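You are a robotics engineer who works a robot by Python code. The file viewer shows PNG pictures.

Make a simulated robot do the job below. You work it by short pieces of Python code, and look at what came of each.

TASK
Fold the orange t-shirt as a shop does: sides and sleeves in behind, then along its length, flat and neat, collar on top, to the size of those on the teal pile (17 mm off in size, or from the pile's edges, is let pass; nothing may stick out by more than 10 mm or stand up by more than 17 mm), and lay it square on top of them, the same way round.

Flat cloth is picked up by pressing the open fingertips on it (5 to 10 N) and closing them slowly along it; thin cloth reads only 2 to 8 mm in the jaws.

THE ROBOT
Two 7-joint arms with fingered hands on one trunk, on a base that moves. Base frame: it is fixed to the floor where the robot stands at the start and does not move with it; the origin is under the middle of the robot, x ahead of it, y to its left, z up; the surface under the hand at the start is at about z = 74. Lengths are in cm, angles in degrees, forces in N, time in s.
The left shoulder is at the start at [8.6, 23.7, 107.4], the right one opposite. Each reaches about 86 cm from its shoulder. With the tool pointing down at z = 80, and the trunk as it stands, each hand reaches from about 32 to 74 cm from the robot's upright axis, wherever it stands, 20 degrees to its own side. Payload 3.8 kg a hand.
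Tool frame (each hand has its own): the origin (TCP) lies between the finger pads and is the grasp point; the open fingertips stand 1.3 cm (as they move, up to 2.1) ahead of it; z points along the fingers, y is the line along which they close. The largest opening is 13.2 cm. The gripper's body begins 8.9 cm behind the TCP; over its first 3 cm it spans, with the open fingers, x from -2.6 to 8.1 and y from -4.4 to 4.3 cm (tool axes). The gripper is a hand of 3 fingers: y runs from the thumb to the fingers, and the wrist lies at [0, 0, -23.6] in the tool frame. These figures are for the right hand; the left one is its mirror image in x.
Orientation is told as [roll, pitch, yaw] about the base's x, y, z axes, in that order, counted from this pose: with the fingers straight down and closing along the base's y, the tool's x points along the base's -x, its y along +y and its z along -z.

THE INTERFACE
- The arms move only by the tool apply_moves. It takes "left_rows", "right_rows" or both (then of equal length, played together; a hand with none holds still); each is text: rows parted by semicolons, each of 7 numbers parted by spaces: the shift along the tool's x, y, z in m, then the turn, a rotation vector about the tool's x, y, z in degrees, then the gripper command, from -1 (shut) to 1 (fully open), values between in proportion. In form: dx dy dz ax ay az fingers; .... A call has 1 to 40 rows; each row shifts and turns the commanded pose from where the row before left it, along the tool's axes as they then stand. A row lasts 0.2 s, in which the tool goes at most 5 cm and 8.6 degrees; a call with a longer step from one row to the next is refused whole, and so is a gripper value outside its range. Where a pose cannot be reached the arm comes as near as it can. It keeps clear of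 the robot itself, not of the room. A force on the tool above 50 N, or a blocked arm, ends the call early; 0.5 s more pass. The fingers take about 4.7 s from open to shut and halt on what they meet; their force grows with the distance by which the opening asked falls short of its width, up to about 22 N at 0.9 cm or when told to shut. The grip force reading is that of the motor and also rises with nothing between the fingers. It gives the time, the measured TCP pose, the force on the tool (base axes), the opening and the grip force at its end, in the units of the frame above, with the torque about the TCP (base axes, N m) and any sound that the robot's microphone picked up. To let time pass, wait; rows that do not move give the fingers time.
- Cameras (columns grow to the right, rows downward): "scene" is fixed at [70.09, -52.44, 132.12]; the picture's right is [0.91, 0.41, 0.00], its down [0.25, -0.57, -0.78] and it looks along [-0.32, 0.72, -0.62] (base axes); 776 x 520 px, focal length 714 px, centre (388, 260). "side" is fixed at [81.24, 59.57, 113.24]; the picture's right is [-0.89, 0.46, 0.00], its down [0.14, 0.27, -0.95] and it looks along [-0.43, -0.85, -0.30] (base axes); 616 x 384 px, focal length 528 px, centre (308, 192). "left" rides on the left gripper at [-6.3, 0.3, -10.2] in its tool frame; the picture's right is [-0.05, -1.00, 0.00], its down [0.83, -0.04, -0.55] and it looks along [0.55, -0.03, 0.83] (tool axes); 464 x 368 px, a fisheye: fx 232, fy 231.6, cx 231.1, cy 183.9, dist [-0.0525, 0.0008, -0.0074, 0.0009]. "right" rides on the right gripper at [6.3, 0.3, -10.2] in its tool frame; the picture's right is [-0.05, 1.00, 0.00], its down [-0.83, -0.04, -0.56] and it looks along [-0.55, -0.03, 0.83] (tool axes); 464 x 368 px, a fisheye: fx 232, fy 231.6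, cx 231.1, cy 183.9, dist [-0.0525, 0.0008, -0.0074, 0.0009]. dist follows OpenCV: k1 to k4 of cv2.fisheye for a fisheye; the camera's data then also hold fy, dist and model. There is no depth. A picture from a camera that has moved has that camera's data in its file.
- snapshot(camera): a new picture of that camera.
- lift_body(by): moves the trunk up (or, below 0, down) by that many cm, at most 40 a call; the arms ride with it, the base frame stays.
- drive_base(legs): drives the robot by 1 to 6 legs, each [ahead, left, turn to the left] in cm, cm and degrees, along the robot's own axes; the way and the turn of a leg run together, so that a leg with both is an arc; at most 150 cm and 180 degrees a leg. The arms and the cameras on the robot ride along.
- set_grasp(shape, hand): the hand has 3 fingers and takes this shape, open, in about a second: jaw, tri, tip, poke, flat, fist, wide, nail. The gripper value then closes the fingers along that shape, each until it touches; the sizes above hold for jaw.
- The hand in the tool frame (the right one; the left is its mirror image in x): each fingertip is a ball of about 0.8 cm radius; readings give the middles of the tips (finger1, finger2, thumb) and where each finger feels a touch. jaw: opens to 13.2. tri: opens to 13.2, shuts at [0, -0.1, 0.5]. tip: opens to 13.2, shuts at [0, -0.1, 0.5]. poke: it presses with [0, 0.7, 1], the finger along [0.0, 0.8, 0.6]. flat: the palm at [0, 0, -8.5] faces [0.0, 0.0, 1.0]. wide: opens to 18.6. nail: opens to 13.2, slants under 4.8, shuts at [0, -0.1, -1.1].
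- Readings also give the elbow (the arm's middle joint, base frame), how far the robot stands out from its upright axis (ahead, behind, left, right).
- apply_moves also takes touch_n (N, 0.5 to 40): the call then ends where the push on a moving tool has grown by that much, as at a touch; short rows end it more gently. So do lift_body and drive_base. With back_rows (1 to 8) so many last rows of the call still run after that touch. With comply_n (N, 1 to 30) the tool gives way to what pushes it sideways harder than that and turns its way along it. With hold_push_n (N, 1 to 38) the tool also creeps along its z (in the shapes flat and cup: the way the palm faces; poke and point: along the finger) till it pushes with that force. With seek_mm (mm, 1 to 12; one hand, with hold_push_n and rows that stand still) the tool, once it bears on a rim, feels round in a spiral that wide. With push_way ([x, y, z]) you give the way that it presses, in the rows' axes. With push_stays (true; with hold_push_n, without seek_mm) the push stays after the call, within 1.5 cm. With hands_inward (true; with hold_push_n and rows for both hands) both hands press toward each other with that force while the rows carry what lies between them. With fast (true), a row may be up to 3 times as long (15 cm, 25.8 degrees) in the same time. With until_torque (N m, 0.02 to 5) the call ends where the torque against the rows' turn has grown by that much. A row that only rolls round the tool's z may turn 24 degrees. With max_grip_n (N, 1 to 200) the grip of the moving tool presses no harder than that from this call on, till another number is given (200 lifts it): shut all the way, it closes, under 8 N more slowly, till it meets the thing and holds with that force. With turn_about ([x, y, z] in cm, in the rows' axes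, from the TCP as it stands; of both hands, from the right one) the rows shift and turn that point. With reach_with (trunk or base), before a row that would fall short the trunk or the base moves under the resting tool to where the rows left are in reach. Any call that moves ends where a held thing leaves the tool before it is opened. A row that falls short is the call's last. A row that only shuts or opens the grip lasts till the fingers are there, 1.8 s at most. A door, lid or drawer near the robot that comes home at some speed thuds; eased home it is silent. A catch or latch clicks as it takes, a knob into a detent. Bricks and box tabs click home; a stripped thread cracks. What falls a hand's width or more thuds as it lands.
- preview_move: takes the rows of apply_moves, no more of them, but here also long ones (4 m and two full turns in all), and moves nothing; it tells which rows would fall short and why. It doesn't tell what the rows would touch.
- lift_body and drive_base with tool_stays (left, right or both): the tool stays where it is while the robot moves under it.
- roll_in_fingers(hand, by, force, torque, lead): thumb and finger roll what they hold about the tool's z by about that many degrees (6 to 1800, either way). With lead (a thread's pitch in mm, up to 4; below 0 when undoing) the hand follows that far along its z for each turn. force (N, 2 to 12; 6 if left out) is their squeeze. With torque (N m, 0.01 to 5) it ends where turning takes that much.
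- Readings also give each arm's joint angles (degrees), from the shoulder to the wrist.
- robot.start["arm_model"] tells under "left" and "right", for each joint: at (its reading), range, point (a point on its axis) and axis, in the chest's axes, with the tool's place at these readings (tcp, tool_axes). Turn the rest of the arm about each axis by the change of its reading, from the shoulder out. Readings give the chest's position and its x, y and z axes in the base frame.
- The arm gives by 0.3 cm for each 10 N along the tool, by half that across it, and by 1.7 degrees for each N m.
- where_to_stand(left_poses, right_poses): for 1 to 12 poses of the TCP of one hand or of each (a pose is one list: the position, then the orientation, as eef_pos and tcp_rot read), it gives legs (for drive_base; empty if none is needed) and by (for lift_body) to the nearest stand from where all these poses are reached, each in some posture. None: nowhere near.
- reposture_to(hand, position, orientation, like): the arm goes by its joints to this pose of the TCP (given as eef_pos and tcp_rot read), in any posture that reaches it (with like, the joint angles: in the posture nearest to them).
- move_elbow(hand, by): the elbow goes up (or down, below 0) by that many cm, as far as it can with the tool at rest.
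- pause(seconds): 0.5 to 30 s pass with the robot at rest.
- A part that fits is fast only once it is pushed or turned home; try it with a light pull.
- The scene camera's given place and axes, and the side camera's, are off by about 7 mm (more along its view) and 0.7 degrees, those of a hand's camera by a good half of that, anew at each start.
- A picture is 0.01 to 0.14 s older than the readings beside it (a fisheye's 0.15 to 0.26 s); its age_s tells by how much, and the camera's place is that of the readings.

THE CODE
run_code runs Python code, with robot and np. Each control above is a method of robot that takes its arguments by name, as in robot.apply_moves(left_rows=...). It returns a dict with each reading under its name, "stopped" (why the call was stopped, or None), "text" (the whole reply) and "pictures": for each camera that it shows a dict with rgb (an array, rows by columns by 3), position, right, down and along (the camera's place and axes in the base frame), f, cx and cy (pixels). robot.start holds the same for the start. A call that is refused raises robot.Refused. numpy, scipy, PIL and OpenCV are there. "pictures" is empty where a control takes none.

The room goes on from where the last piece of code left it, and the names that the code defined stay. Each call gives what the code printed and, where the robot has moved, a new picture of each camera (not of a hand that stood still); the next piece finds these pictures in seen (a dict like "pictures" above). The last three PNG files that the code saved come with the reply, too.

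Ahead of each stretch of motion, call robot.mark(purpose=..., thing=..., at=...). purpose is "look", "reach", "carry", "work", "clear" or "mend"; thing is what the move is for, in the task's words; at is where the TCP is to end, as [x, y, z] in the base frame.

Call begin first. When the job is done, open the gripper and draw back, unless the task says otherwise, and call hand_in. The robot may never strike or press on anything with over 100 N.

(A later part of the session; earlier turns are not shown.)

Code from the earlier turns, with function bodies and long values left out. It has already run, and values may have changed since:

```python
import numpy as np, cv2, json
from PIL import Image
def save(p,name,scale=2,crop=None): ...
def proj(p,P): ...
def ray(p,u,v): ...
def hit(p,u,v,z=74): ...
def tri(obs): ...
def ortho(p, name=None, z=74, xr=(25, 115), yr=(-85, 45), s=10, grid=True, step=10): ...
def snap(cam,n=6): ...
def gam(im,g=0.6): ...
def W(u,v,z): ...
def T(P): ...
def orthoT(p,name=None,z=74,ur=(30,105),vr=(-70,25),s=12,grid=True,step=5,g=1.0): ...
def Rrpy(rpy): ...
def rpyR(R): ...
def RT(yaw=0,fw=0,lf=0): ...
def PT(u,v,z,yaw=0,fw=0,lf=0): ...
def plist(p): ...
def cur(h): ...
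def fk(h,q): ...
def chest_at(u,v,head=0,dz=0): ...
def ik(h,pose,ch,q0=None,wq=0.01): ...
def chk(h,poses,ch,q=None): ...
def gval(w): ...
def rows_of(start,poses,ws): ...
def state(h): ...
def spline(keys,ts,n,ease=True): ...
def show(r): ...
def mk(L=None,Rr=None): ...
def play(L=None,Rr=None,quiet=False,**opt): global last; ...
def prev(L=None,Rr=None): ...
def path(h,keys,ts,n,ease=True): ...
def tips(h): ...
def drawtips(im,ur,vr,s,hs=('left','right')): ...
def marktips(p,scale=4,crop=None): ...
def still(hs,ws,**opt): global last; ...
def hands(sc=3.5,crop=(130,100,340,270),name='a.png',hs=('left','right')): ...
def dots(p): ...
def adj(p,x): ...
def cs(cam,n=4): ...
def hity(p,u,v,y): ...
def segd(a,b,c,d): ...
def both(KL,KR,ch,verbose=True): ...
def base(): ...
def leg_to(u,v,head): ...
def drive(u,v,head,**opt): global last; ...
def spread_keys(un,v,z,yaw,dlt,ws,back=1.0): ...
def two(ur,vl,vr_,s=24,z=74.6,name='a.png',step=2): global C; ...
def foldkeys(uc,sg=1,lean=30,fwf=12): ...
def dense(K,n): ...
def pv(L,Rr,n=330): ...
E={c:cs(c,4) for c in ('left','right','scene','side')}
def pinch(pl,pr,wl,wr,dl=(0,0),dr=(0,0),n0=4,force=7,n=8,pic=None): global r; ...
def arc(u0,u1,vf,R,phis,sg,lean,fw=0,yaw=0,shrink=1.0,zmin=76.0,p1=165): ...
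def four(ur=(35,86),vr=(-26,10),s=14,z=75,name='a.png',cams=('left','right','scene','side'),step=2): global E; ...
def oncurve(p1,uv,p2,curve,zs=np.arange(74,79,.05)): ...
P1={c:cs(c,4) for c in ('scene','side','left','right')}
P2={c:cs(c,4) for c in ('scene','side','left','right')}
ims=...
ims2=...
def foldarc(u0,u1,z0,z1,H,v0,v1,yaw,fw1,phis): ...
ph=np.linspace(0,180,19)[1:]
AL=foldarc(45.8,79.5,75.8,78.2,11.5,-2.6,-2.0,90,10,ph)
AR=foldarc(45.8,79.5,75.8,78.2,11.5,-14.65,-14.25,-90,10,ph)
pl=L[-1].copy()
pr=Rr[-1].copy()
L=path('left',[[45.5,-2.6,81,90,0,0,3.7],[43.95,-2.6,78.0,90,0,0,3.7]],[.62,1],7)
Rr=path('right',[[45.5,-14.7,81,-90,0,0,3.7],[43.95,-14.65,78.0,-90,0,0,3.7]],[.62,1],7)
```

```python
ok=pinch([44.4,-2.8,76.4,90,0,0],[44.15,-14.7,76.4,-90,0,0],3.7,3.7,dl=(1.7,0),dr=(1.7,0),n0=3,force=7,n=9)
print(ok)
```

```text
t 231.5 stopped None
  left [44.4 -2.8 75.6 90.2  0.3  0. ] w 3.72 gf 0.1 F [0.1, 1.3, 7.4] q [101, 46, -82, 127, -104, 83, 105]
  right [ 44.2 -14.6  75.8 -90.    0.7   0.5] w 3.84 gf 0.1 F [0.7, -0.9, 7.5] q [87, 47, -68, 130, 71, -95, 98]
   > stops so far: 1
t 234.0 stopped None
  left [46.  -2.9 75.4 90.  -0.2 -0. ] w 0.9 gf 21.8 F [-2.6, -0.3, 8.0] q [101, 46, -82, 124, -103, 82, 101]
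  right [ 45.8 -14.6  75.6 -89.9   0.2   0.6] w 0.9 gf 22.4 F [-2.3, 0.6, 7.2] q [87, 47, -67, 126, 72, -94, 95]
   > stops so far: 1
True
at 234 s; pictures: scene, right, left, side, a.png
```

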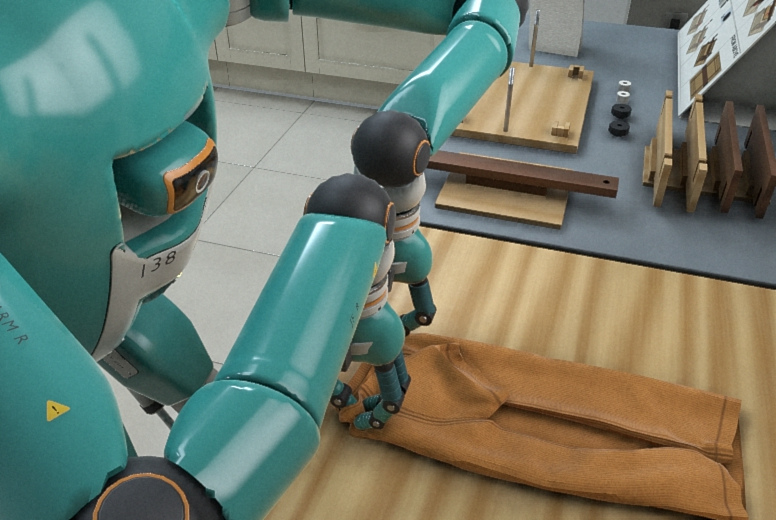

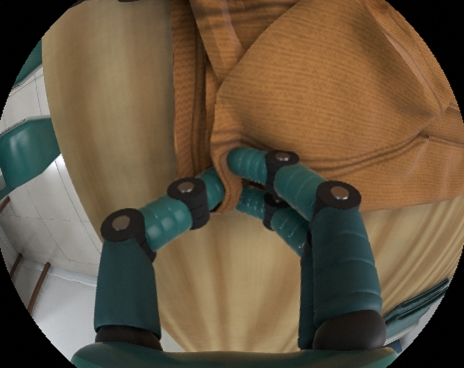

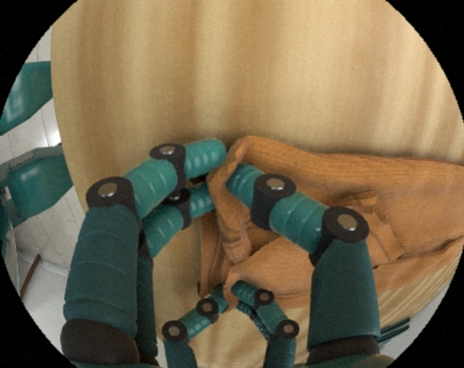

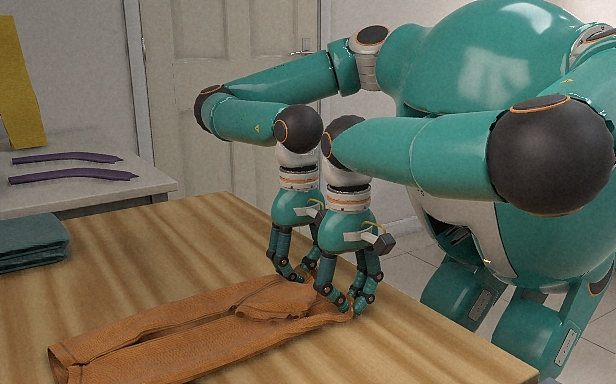

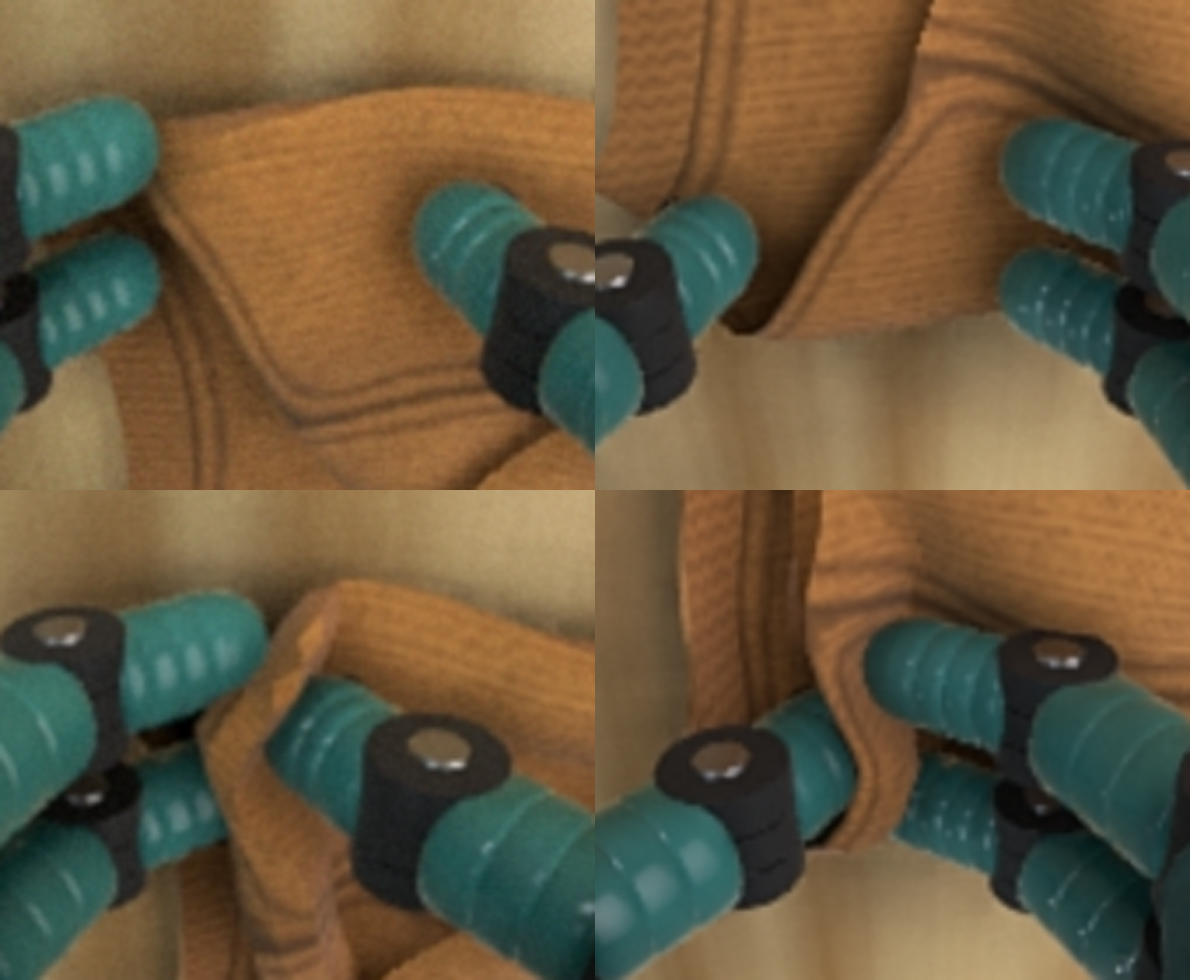

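```python
ph=np.array([5,13,23,34,45,56,67,78,89,100,111,122,132,141,149,155,159.])
AL=foldarc(46.0,77.4,75.8,78.2,11.5,-2.9,-2.3,90,6,ph); AR=foldarc(45.8,77.2,75.9,78.2,11.5,-14.6,-14.3,-90,6,ph)
robot.mark(purpose='work',thing='orange t-shirt: fold along its length',at=[float(x) for x in W(77.2,-14.3,78.2)])
t=pv(AL,AR)
if 'every row' in t:
    play(AL[:4],AR[:4])
    save(cs('side',3),'a.png',3,(0,150,430,384))
    save(cs('scene',3),'b.png',2,(250,200,776,520))
```

```text
every row is in reach
t 235.3 stopped None
  left [48.8 -2.7 82.2 90.   0.2  0.1] w 0.75 gf 21.2 F [0.0, -0.2, 0.0] q [107, 49, -76, 122, -93, 87, 97]
  right [ 48.6 -14.6  82.2 -90.3  -0.1  -0.1] w 0.54 gf 21.9 F [-0.4, 0.2, -0.9] q [94, 48, -61, 123, 83, -99, 93]
   > stops so far: 1
at 235 s; pictures: scene, right, left, side, a.png, b.png
```

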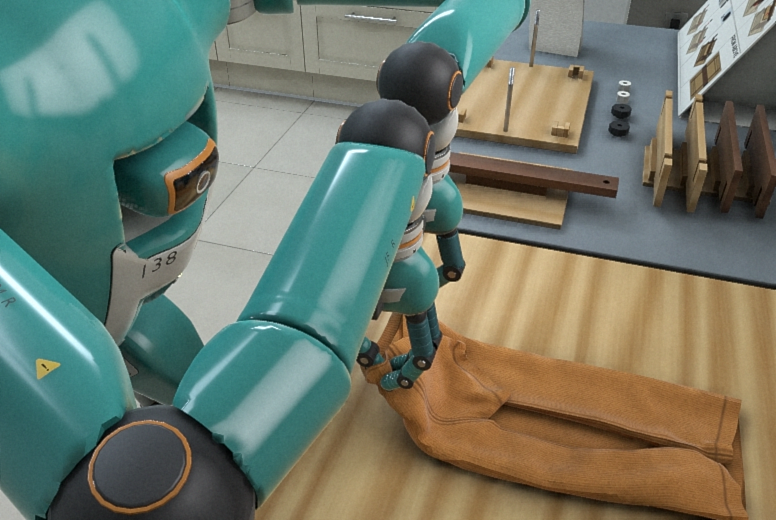

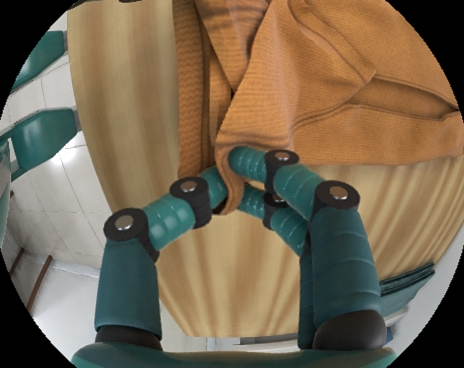

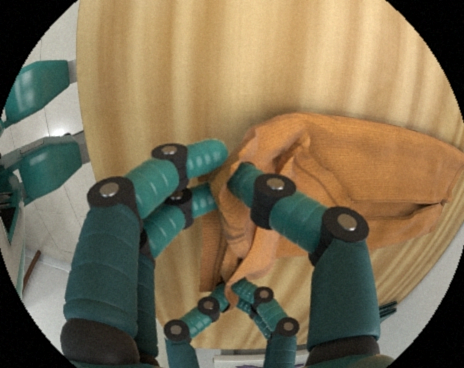

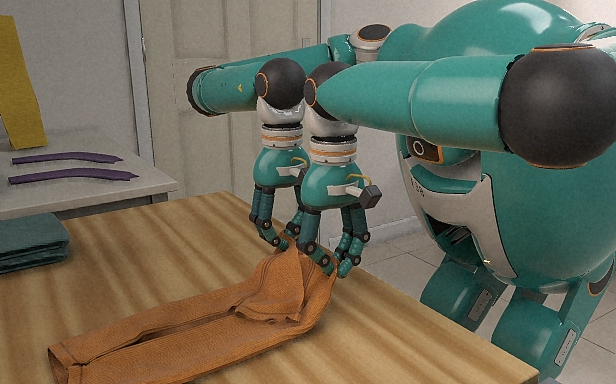

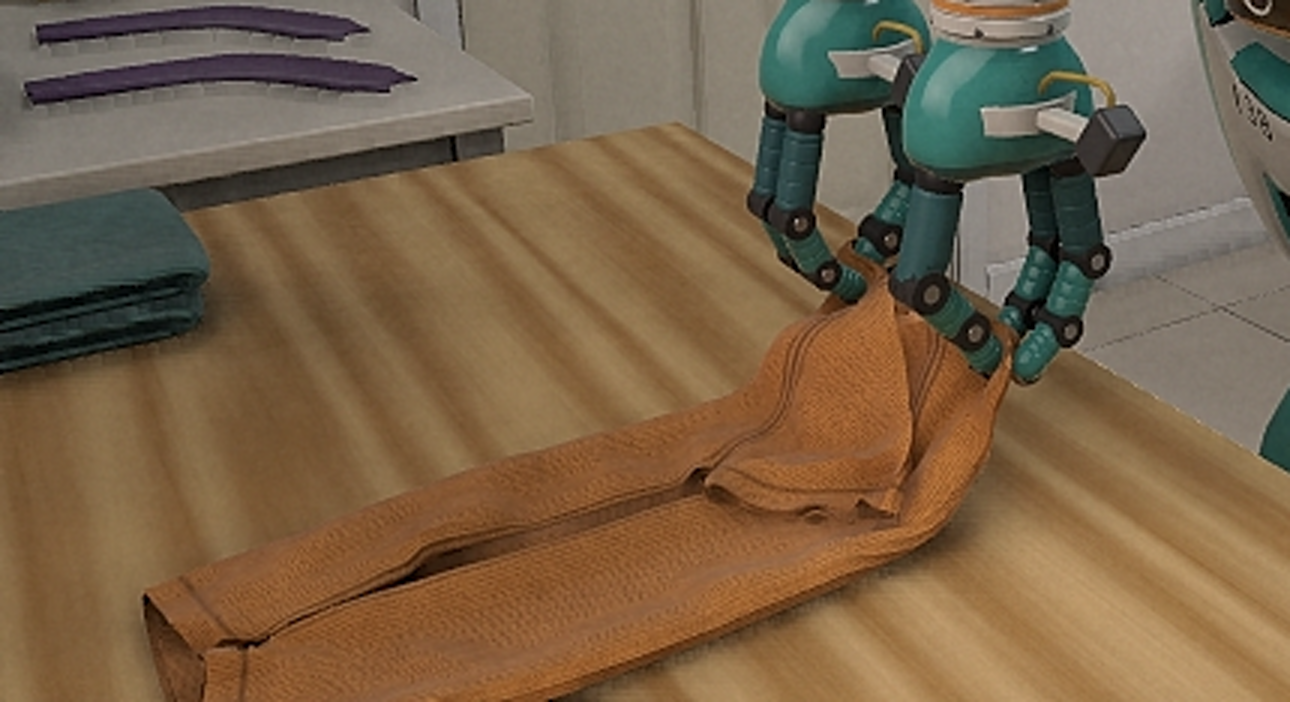

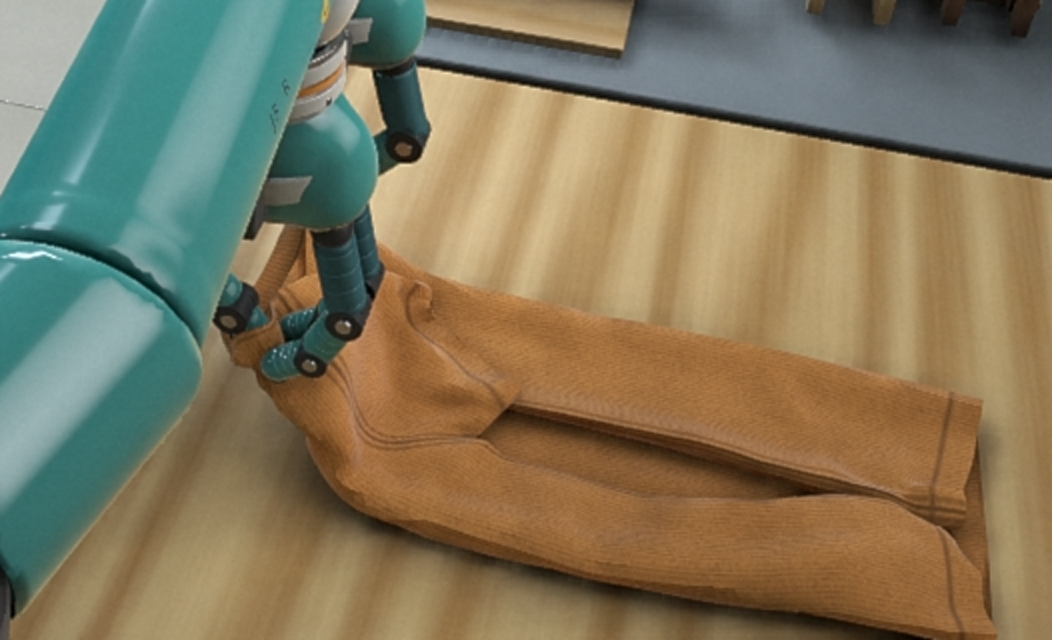

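```python
ph=np.array([43,54,66,78,90,102,114,125,135,143,148.])
AL=foldarc(46.0,77.4,75.8,78.2,12.3,-2.9,-2.3,90,6,ph); AR=foldarc(45.8,77.2,75.9,78.2,12.3,-14.6,-14.3,-90,6,ph)
print(np.round(AL[-1],1))
play(AL,AR)
save(cs('side',3),'b.png',3,(0,150,430,384))
save(cs('scene',3),'c.png',2,(250,200,776,520))
four(ur=(54,90),vr=(-22,5),s=14,z=75.3)
```

```text
[75.  -2.3 84.5 90.   5.1  0.   0. ]
t 238.1 stopped None
  left [75.  -2.3 84.6 89.9  5.2 -0.2] w 0.75 gf 22.0 F [-0.2, -1.5, 0.1] q [113, 34, -76, 58, -93, 86, 49]
  right [ 74.8 -14.2  84.5 -90.    4.9  -0.2] w 0.54 gf 21.9 F [-0.5, 0.9, -1.2] q [109, 33, -65, 57, 78, -91, 46]
   > stops so far: 1
at 238 s; pictures: scene, right, left, side, b.png, c.png, a.png
```

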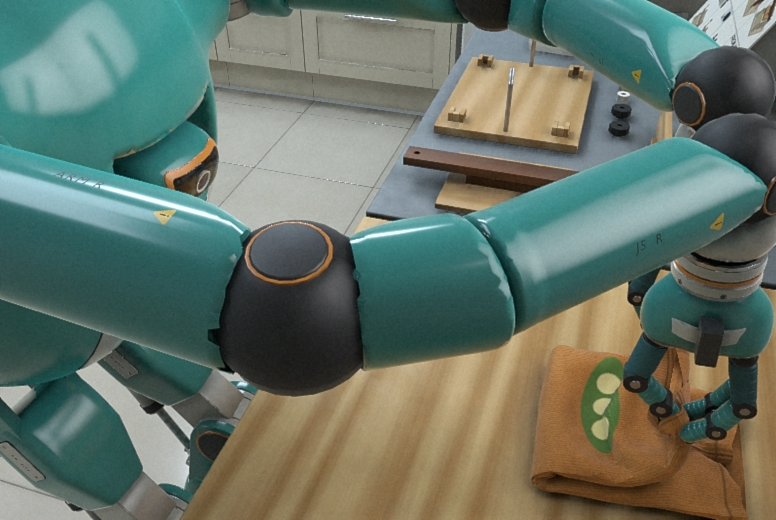

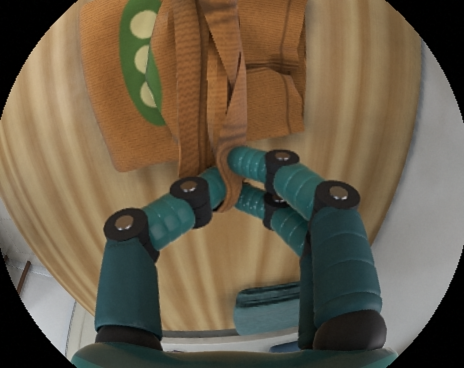

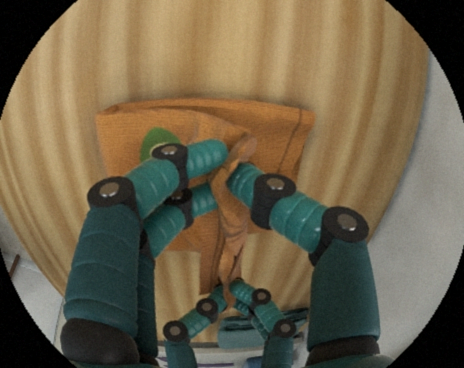

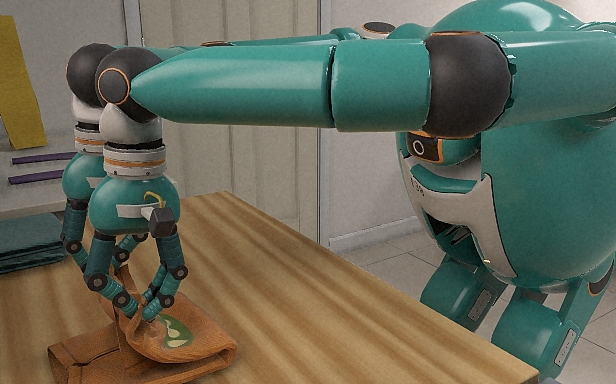

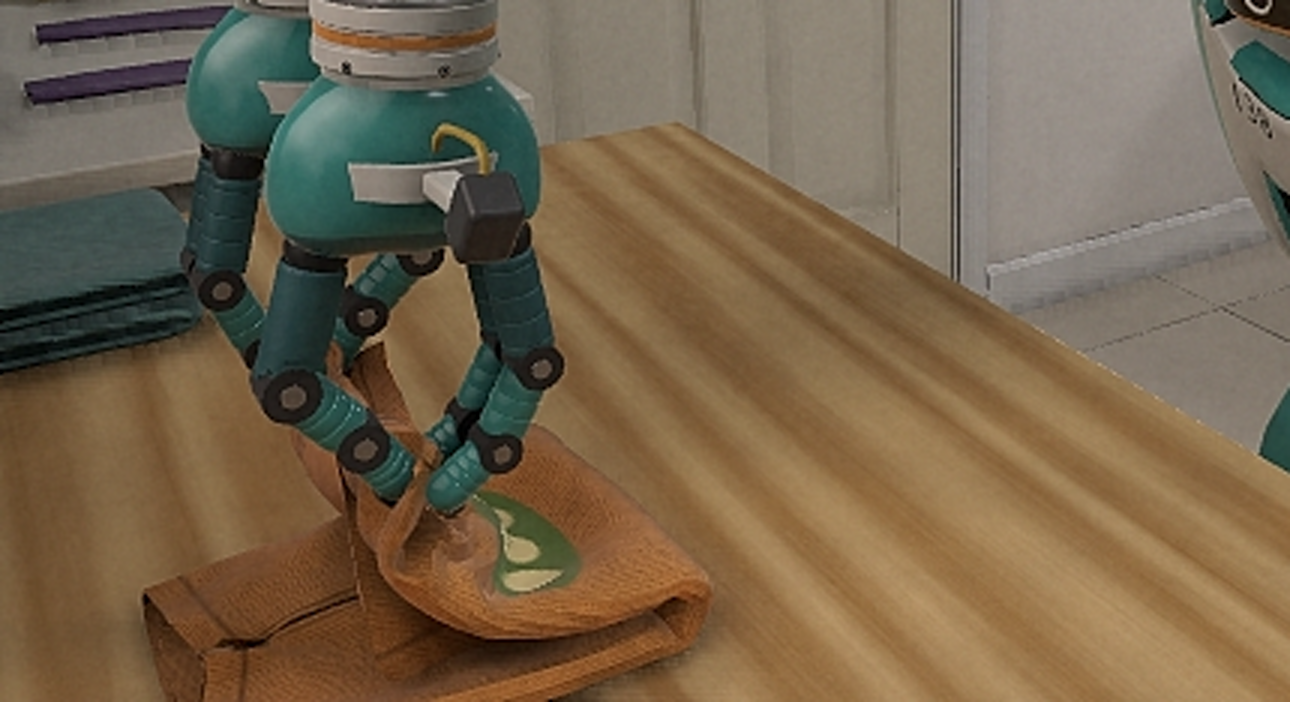

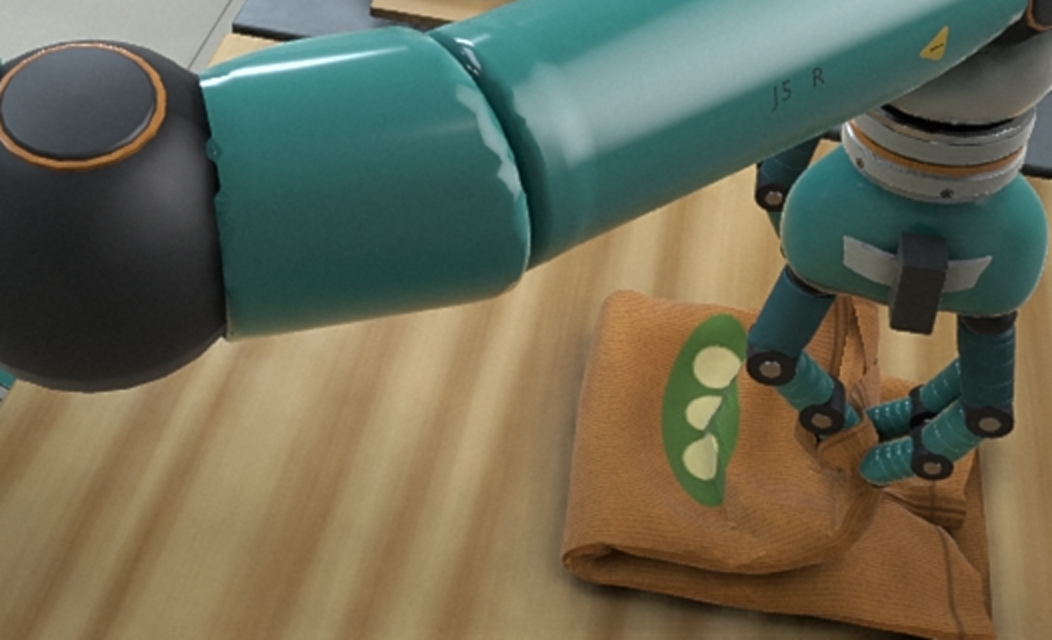

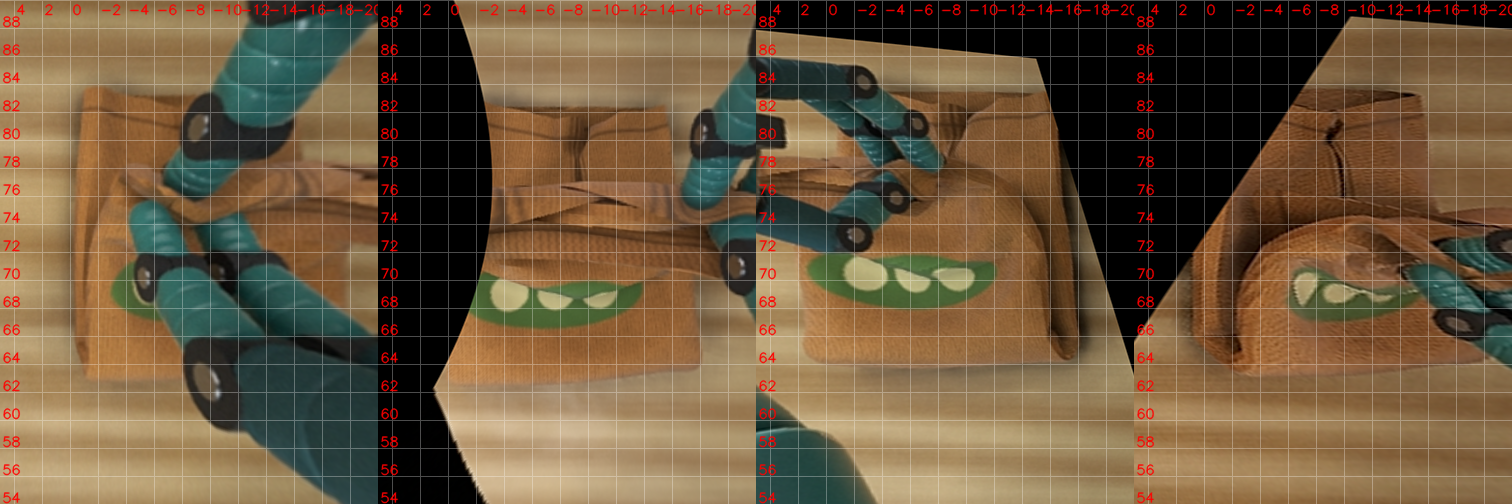

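```python
import time
def sim2d(X,V,traj,b=2.3,t=1.1,mu=0.5,muc=0.8,dt=4e-4,rec=None):
    "node 0 is held; traj: list of (u,z,ang) at 0.2 s"
    g=981.; EI=g*b**3; k=9e5; N=len(X); out=[]
    for j in range(len(traj)-1):
        ns=int(0.2/dt)
        for i in range(ns):
            f=(i+1)/ns; p=traj[j]*(1-f)+traj[j+1]*f
            d=X[1:]-X[:-1]; l=np.sqrt((d*d).sum(1)); e=d/l[:,None]
            F=np.zeros_like(X); F[:,1]=-g
            fs=(k*(l-1)+60*((V[1:]-V[:-1])*e).sum(1))[:,None]*e
            F[:-1]+=fs; F[1:]-=fs
            c=X[:-2]-2*X[1:-1]+X[2:]; cv=V[:-2]-2*V[1:-1]+V[2:]; m=EI*c+40*cv
            F[:-2]-=m; F[1:-1]+=2*m; F[2:]-=m
            V+=dt*(F-6*V)
            im=int(np.argmin(X[:,0])); fl=np.full(N,74.5); mm=np.full(N,mu)
            if im>3: fl[:im-2]=74.5+t; mm[:im-2]=muc
            zn=X[:,1]+dt*V[:,1]; pen=np.clip((fl-zn)/dt,0,None); pen=np.minimum(pen,np.abs(V[:,1])+1)
            V[:,1]+=pen; V[:,0]-=np.sign(V[:,0])*np.minimum(np.abs(V[:,0]),mm*pen)
            X+=dt*V; X[0]=p[:2]; V[0]=0
            X[1]=p[:2]+np.array([0,-1.]); V[1]=0
        out.append(X.copy())
    return out
def first(b):
    X=np.stack([45.7+np.arange(39)-0.5,np.full(39,74.5)],1); X[0]=[45.9,75.9]; X[1]=[45.9,74.9]; X[2:,0]=46.8+np.arange(37); V=np.zeros_like(X)
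    a=foldarc(45.9,77.3,75.8,78.2,11.5,0,0,0,0,[0,5,13,23,34,34,34])[:,[0,2]]
    c=foldarc(45.9,77.3,75.8,78.2,12.3,0,0,0,0,[43,54,66,78,90,102,114,125,135,143,148,148,148,148])[:,[0,2]]
    tr=np.vstack([a,c]); o=sim2d(X,V,tr,b=b); return X,V,o
def plot(curves,name,ur=(50,90),zr=(73,96),s=24):
    im=np.full((int((zr[1]-zr[0])*s),int((ur[1]-ur[0])*s),3),255,np.uint8)
    for x in range(ur[0],ur[1],2): cv2.line(im,(int((x-ur[0])*s),0),(int((x-ur[0])*s),2000),(230,230,230),1); cv2.putText(im,str(x),(int((x-ur[0])*s),12),0,.4,(0,0,0),1)
    for i,C_ in enumerate(curves):
        col=tuple(int(v) for v in cv2.applyColorMap(np.uint8([[255*i/max(1,len(curves)-1)]]),cv2.COLORMAP_JET)[0,0])
        pts=np.stack([(C_[:,0]-ur[0])*s,(zr[1]-C_[:,1])*s],1).astype(np.int32); cv2.polylines(im,[pts],False,col,2,cv2.LINE_AA)
    Image.fromarray(im).save(name)
t0=time.time(); S={}
for b in (1.6,2.2,2.8):
    S[b]=first(b); X=S[b][0]; print(b,'fold',X[:,0].min().round(2),'hem',X[-1,0].round(2),time.time()-t0)
plot([S[b][0] for b in S],'a.png'); plot(S[2.2][2][6:],'b.png',ur=(42,90))
```

```text
1.6 fold 62.81 hem 82.79 0.5723505020141602
2.2 fold 63.19 hem 82.78 1.0797743797302246
2.8 fold 63.84 hem 82.78 1.5389039516448975
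at 238 s; pictures: a.png, b.png
```

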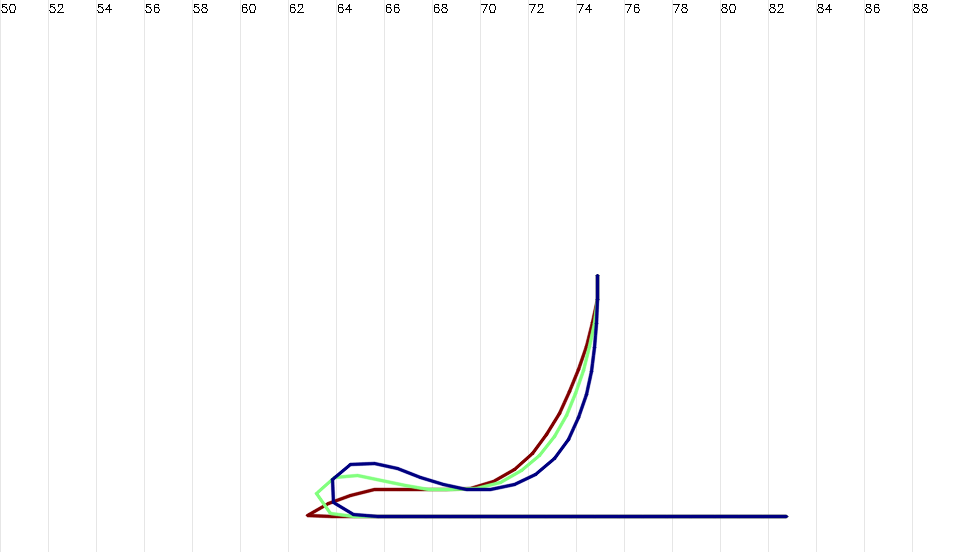

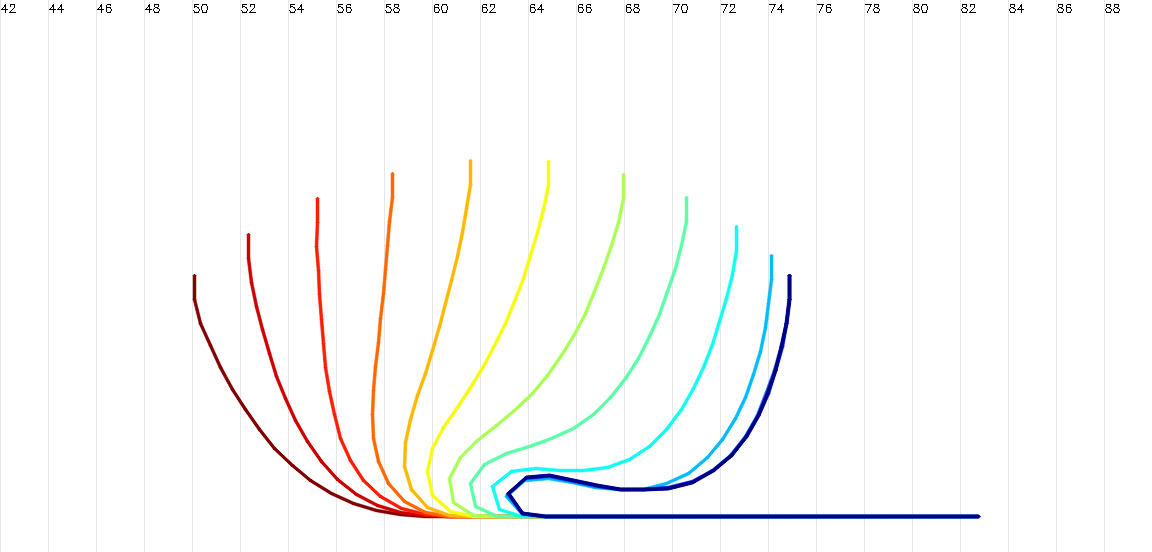

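```python
from scipy.interpolate import PchipInterpolator
def sp(keys,step=1.8):
    keys=np.array(keys,float); d=np.r_[0,np.cumsum(np.linalg.norm(np.diff(keys[:,:2],axis=0),axis=1))]
    n=int(np.ceil(d[-1]/step)); return PchipInterpolator(d,keys)(np.linspace(0,d[-1],n+1))
S[3.2]=first(3.2); print(S[3.2][0][:,0].min())
cands={'A':[(74.9,84.5),(71,87.5),(68,87),(69,84.5),(73,81.5),(77.5,78.3)],
 'B':[(74.9,84.5),(70,88.5),(66,88),(66,85.5),(72,82),(77.5,78.3)],
 'C':[(74.9,84.5),(69,89.5),(64,89),(63.5,86.5),(71,83),(77.5,78.3)],
 'D':[(74.9,84.5),(68,90.5),(62,90.5),(61.5,87.5),(70,84.5),(77.5,78.3)],
 'E':[(74.9,84.5),(78.5,79),(79,78),(76.5,77.8)],
 'F':[(74.9,84.5),(72,88),(69.5,89),(67.5,87),(72,83),(77.5,78.3)]}
for b in (2.8,3.2):
  for k_,c in cands.items():
    X=S[b][0].copy(); V=S[b][1].copy(); tr=sp(c); tr=np.vstack([tr,tr[-1],tr[-1]])
    o=sim2d(X,V,tr,b=b); print(b,k_,'fold',X[:,0].min().round(2),'min',min(x[:,0].min() for x in o).round(2),'hem',X[-1,0].round(2),'zmax',X[3:,1].max().round(1))
    if b==2.8 and k_ in 'BC': plot(o,{'B':'a.png','C':'b.png'}[k_])
```

```text
63.61049590215576
2.8 A fold 62.66 min 59.74 hem 82.78 zmax 76.8
2.8 B fold 62.66 min 58.35 hem 82.78 zmax 76.8
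2.8 C fold 62.65 min 57.69 hem 82.78 zmax 76.8
2.8 D fold 62.64 min 57.43 hem 82.78 zmax 76.8
2.8 E fold 63.8 min 63.8 hem 82.78 zmax 76.9
2.8 F fold 62.65 min 59.62 hem 82.78 zmax 76.8
3.2 A fold 62.82 min 59.54 hem 82.72 zmax 77.3
3.2 B fold 62.82 min 58.33 hem 82.72 zmax 77.3
3.2 C fold 62.82 min 57.64 hem 82.72 zmax 77.3
3.2 D fold 62.82 min 57.34 hem 82.72 zmax 77.3
3.2 E fold 63.7 min 63.67 hem 82.72 zmax 77.3
3.2 F fold 62.82 min 59.55 hem 82.72 zmax 77.3
at 238 s; pictures: a.png, b.png
```

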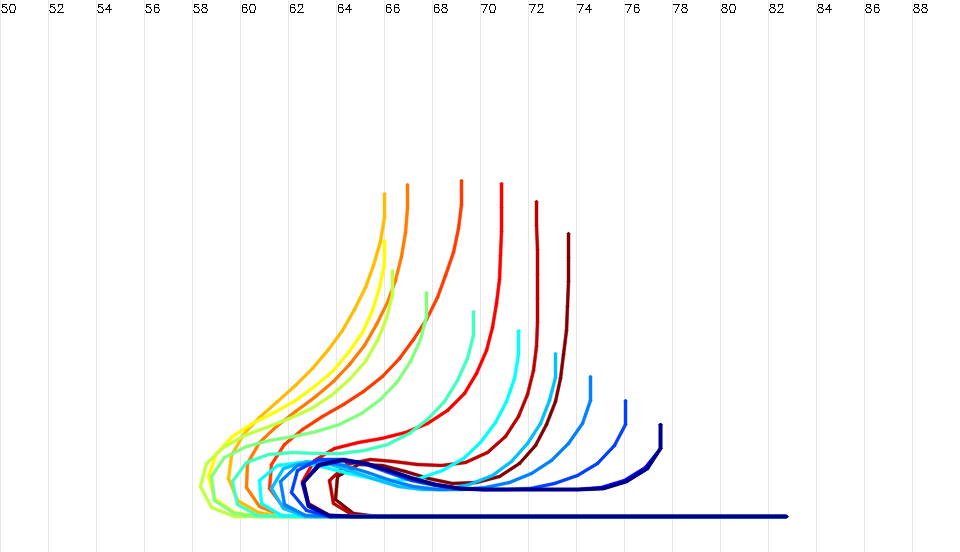

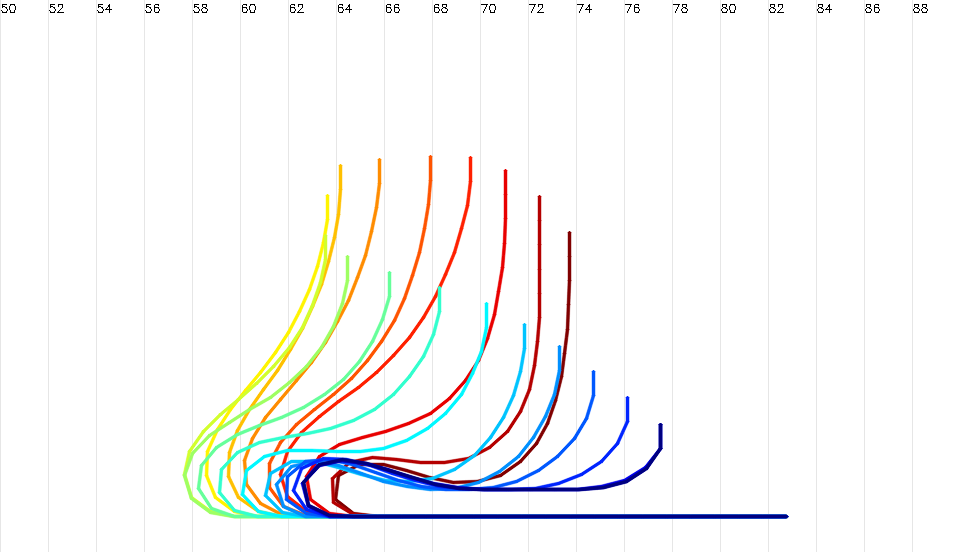

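```python
robot.mark(purpose='mend',thing='orange t-shirt: set the length fold 1 cm nearer',at=[float(x) for x in W(68,-14.3,86.8)])
L=path('left',[[71.5,-2.3,87.5,90,4,0,0],[68.2,-2.3,86.8,90,3,0,0]],[.55,1],6)
Rr=path('right',[[71.3,-14.3,87.5,-90,4,0,0],[68.0,-14.3,86.8,-90,3,0,0]],[.55,1],6)
play(L,Rr)
save(cs('side',3),'b.png',3,(0,150,430,384))
save(cs('scene',3),'c.png',2,(250,200,776,520))
four(ur=(54,90),vr=(-22,5),s=14,z=75.7)
```

```text
t 239.8 stopped None
  left [68.2 -2.3 86.8 89.9  3.3  0.3] w 0.75 gf 22.0 F [-0.3, -1.1, 0.2] q [113, 42, -74, 79, -90, 89, 62]
  right [ 68.  -14.3  86.8 -90.    3.4   0.1] w 0.54 gf 22.3 F [0.0, 0.9, -1.1] q [107, 41, -63, 80, 82, -96, 60]
   > stops so far: 1
at 240 s; pictures: scene, right, left, side, b.png, c.png, a.png
```

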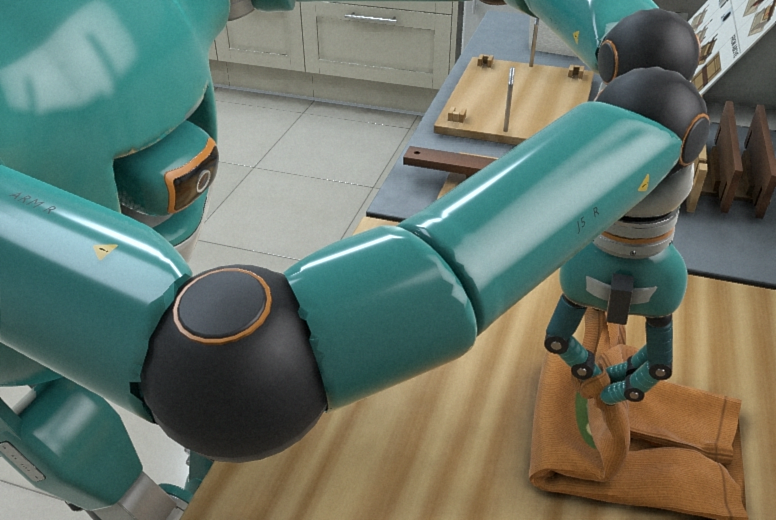

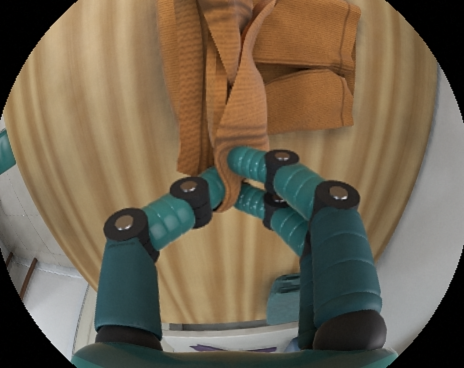

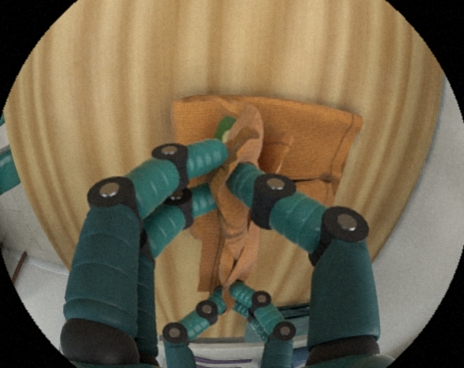

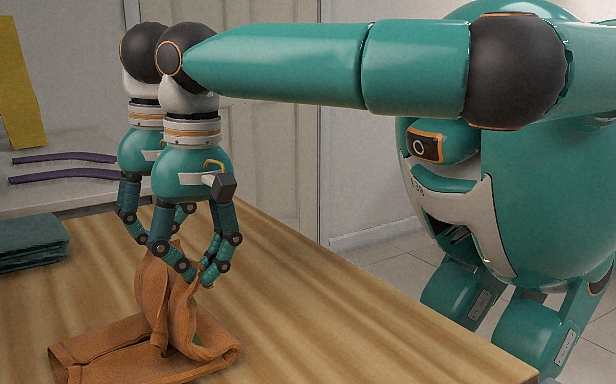

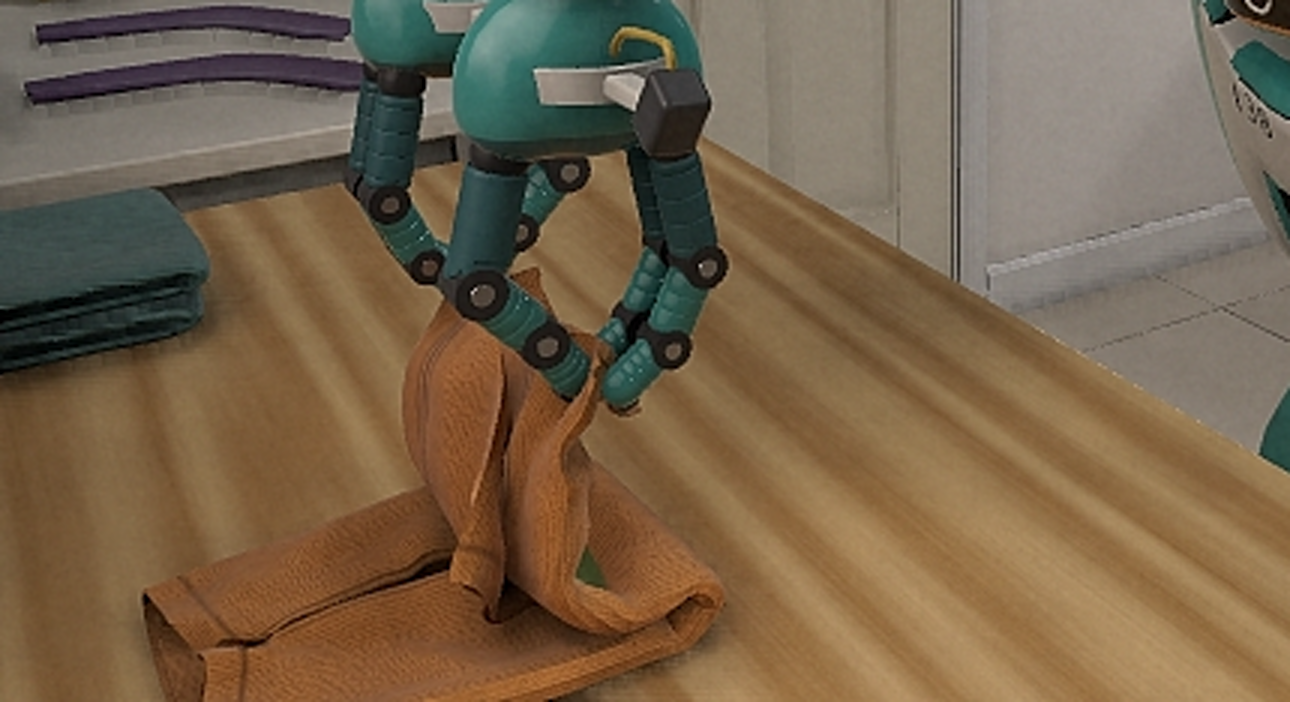

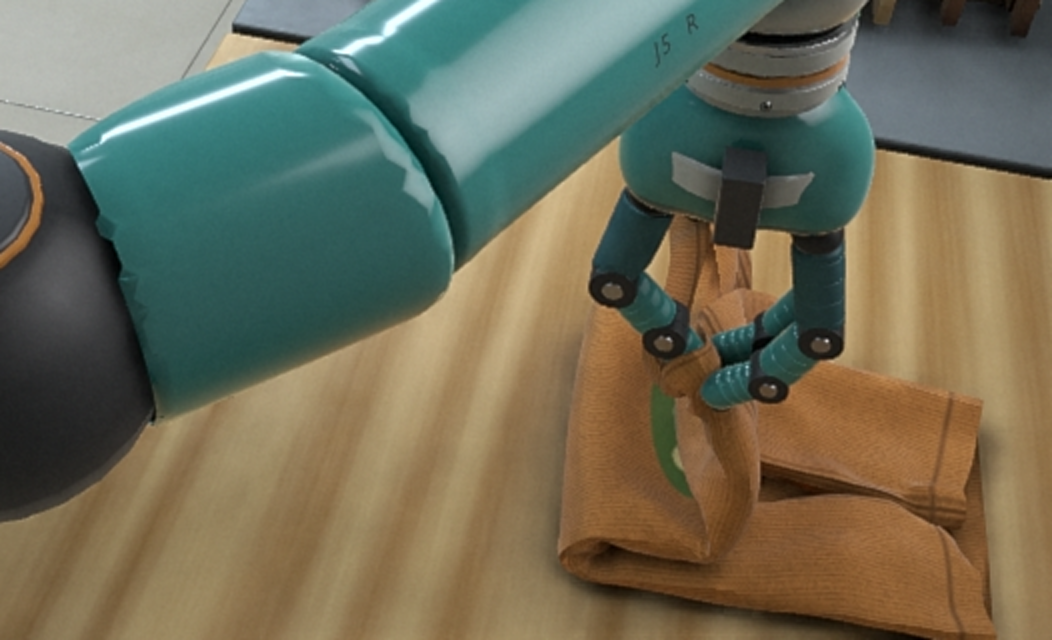

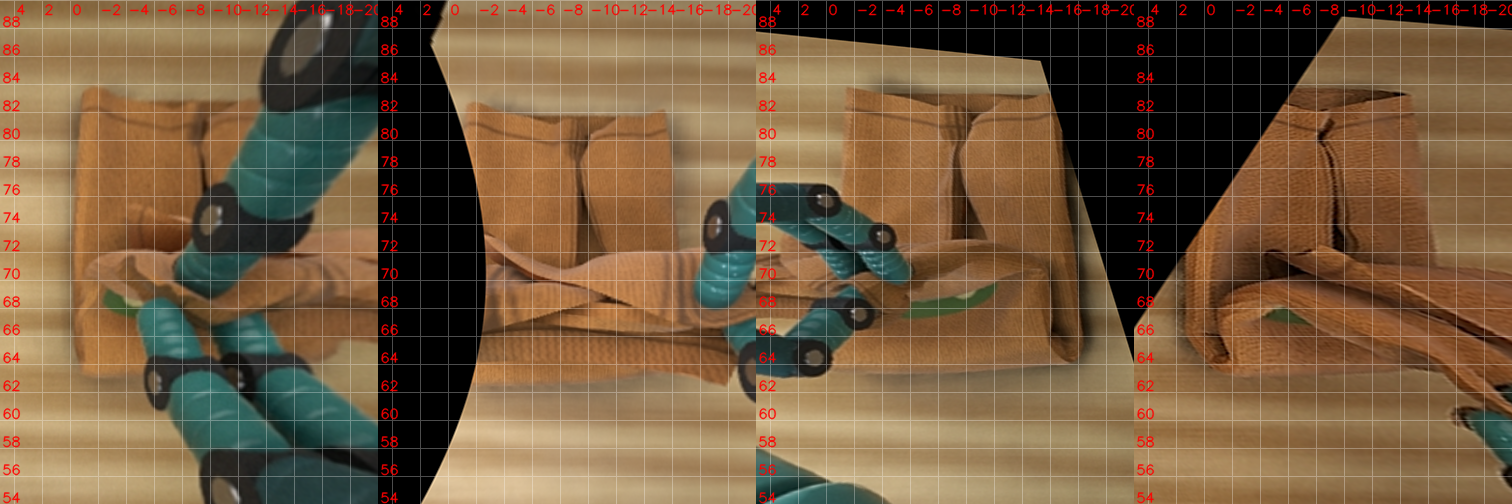

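```python
robot.mark(purpose='work',thing='orange t-shirt: fold along its length',at=[float(x) for x in W(77.6,-14.3,78.6)])
L=path('left',[[70.5,-2.3,84.0,90,3,0,0],[74.5,-2.25,81.0,90,2,0,0],[77.7,-2.2,78.8,90,1,0,0]],[.33,.68,1],9)
Rr=path('right',[[70.3,-14.3,84.0,-90,3,0,0],[74.3,-14.3,81.0,-90,2,0,0],[77.5,-14.3,78.8,-90,1,0,0]],[.33,.68,1],9)
t=pv(L,Rr)
if 'every row' in t:
    play(L,Rr)
    save(cs('side',3),'b.png',4,(0,220,320,384))
    save(cs('scene',3),'c.png',3.5,(480,280,776,520))
    four(ur=(54,90),vr=(-22,5),s=14,z=76)
```

```text
every row is in reach
t 242.4 stopped None
  left [77.7 -2.3 78.8 90.2  0.8 -0.2] w 0.75 gf 21.5 F [-0.4, -1.3, 0.1] q [111, 20, -76, 26, -91, 84, 31]
  right [ 77.5 -14.3  78.8 -90.    0.9  -0.2] w 0.54 gf 22.5 F [-0.5, 1.1, -0.7] q [109, 20, -66, 28, 78, -87, 30]
   > stops so far: 1
at 242 s; pictures: scene, right, left, side, b.png, c.png, a.png
```

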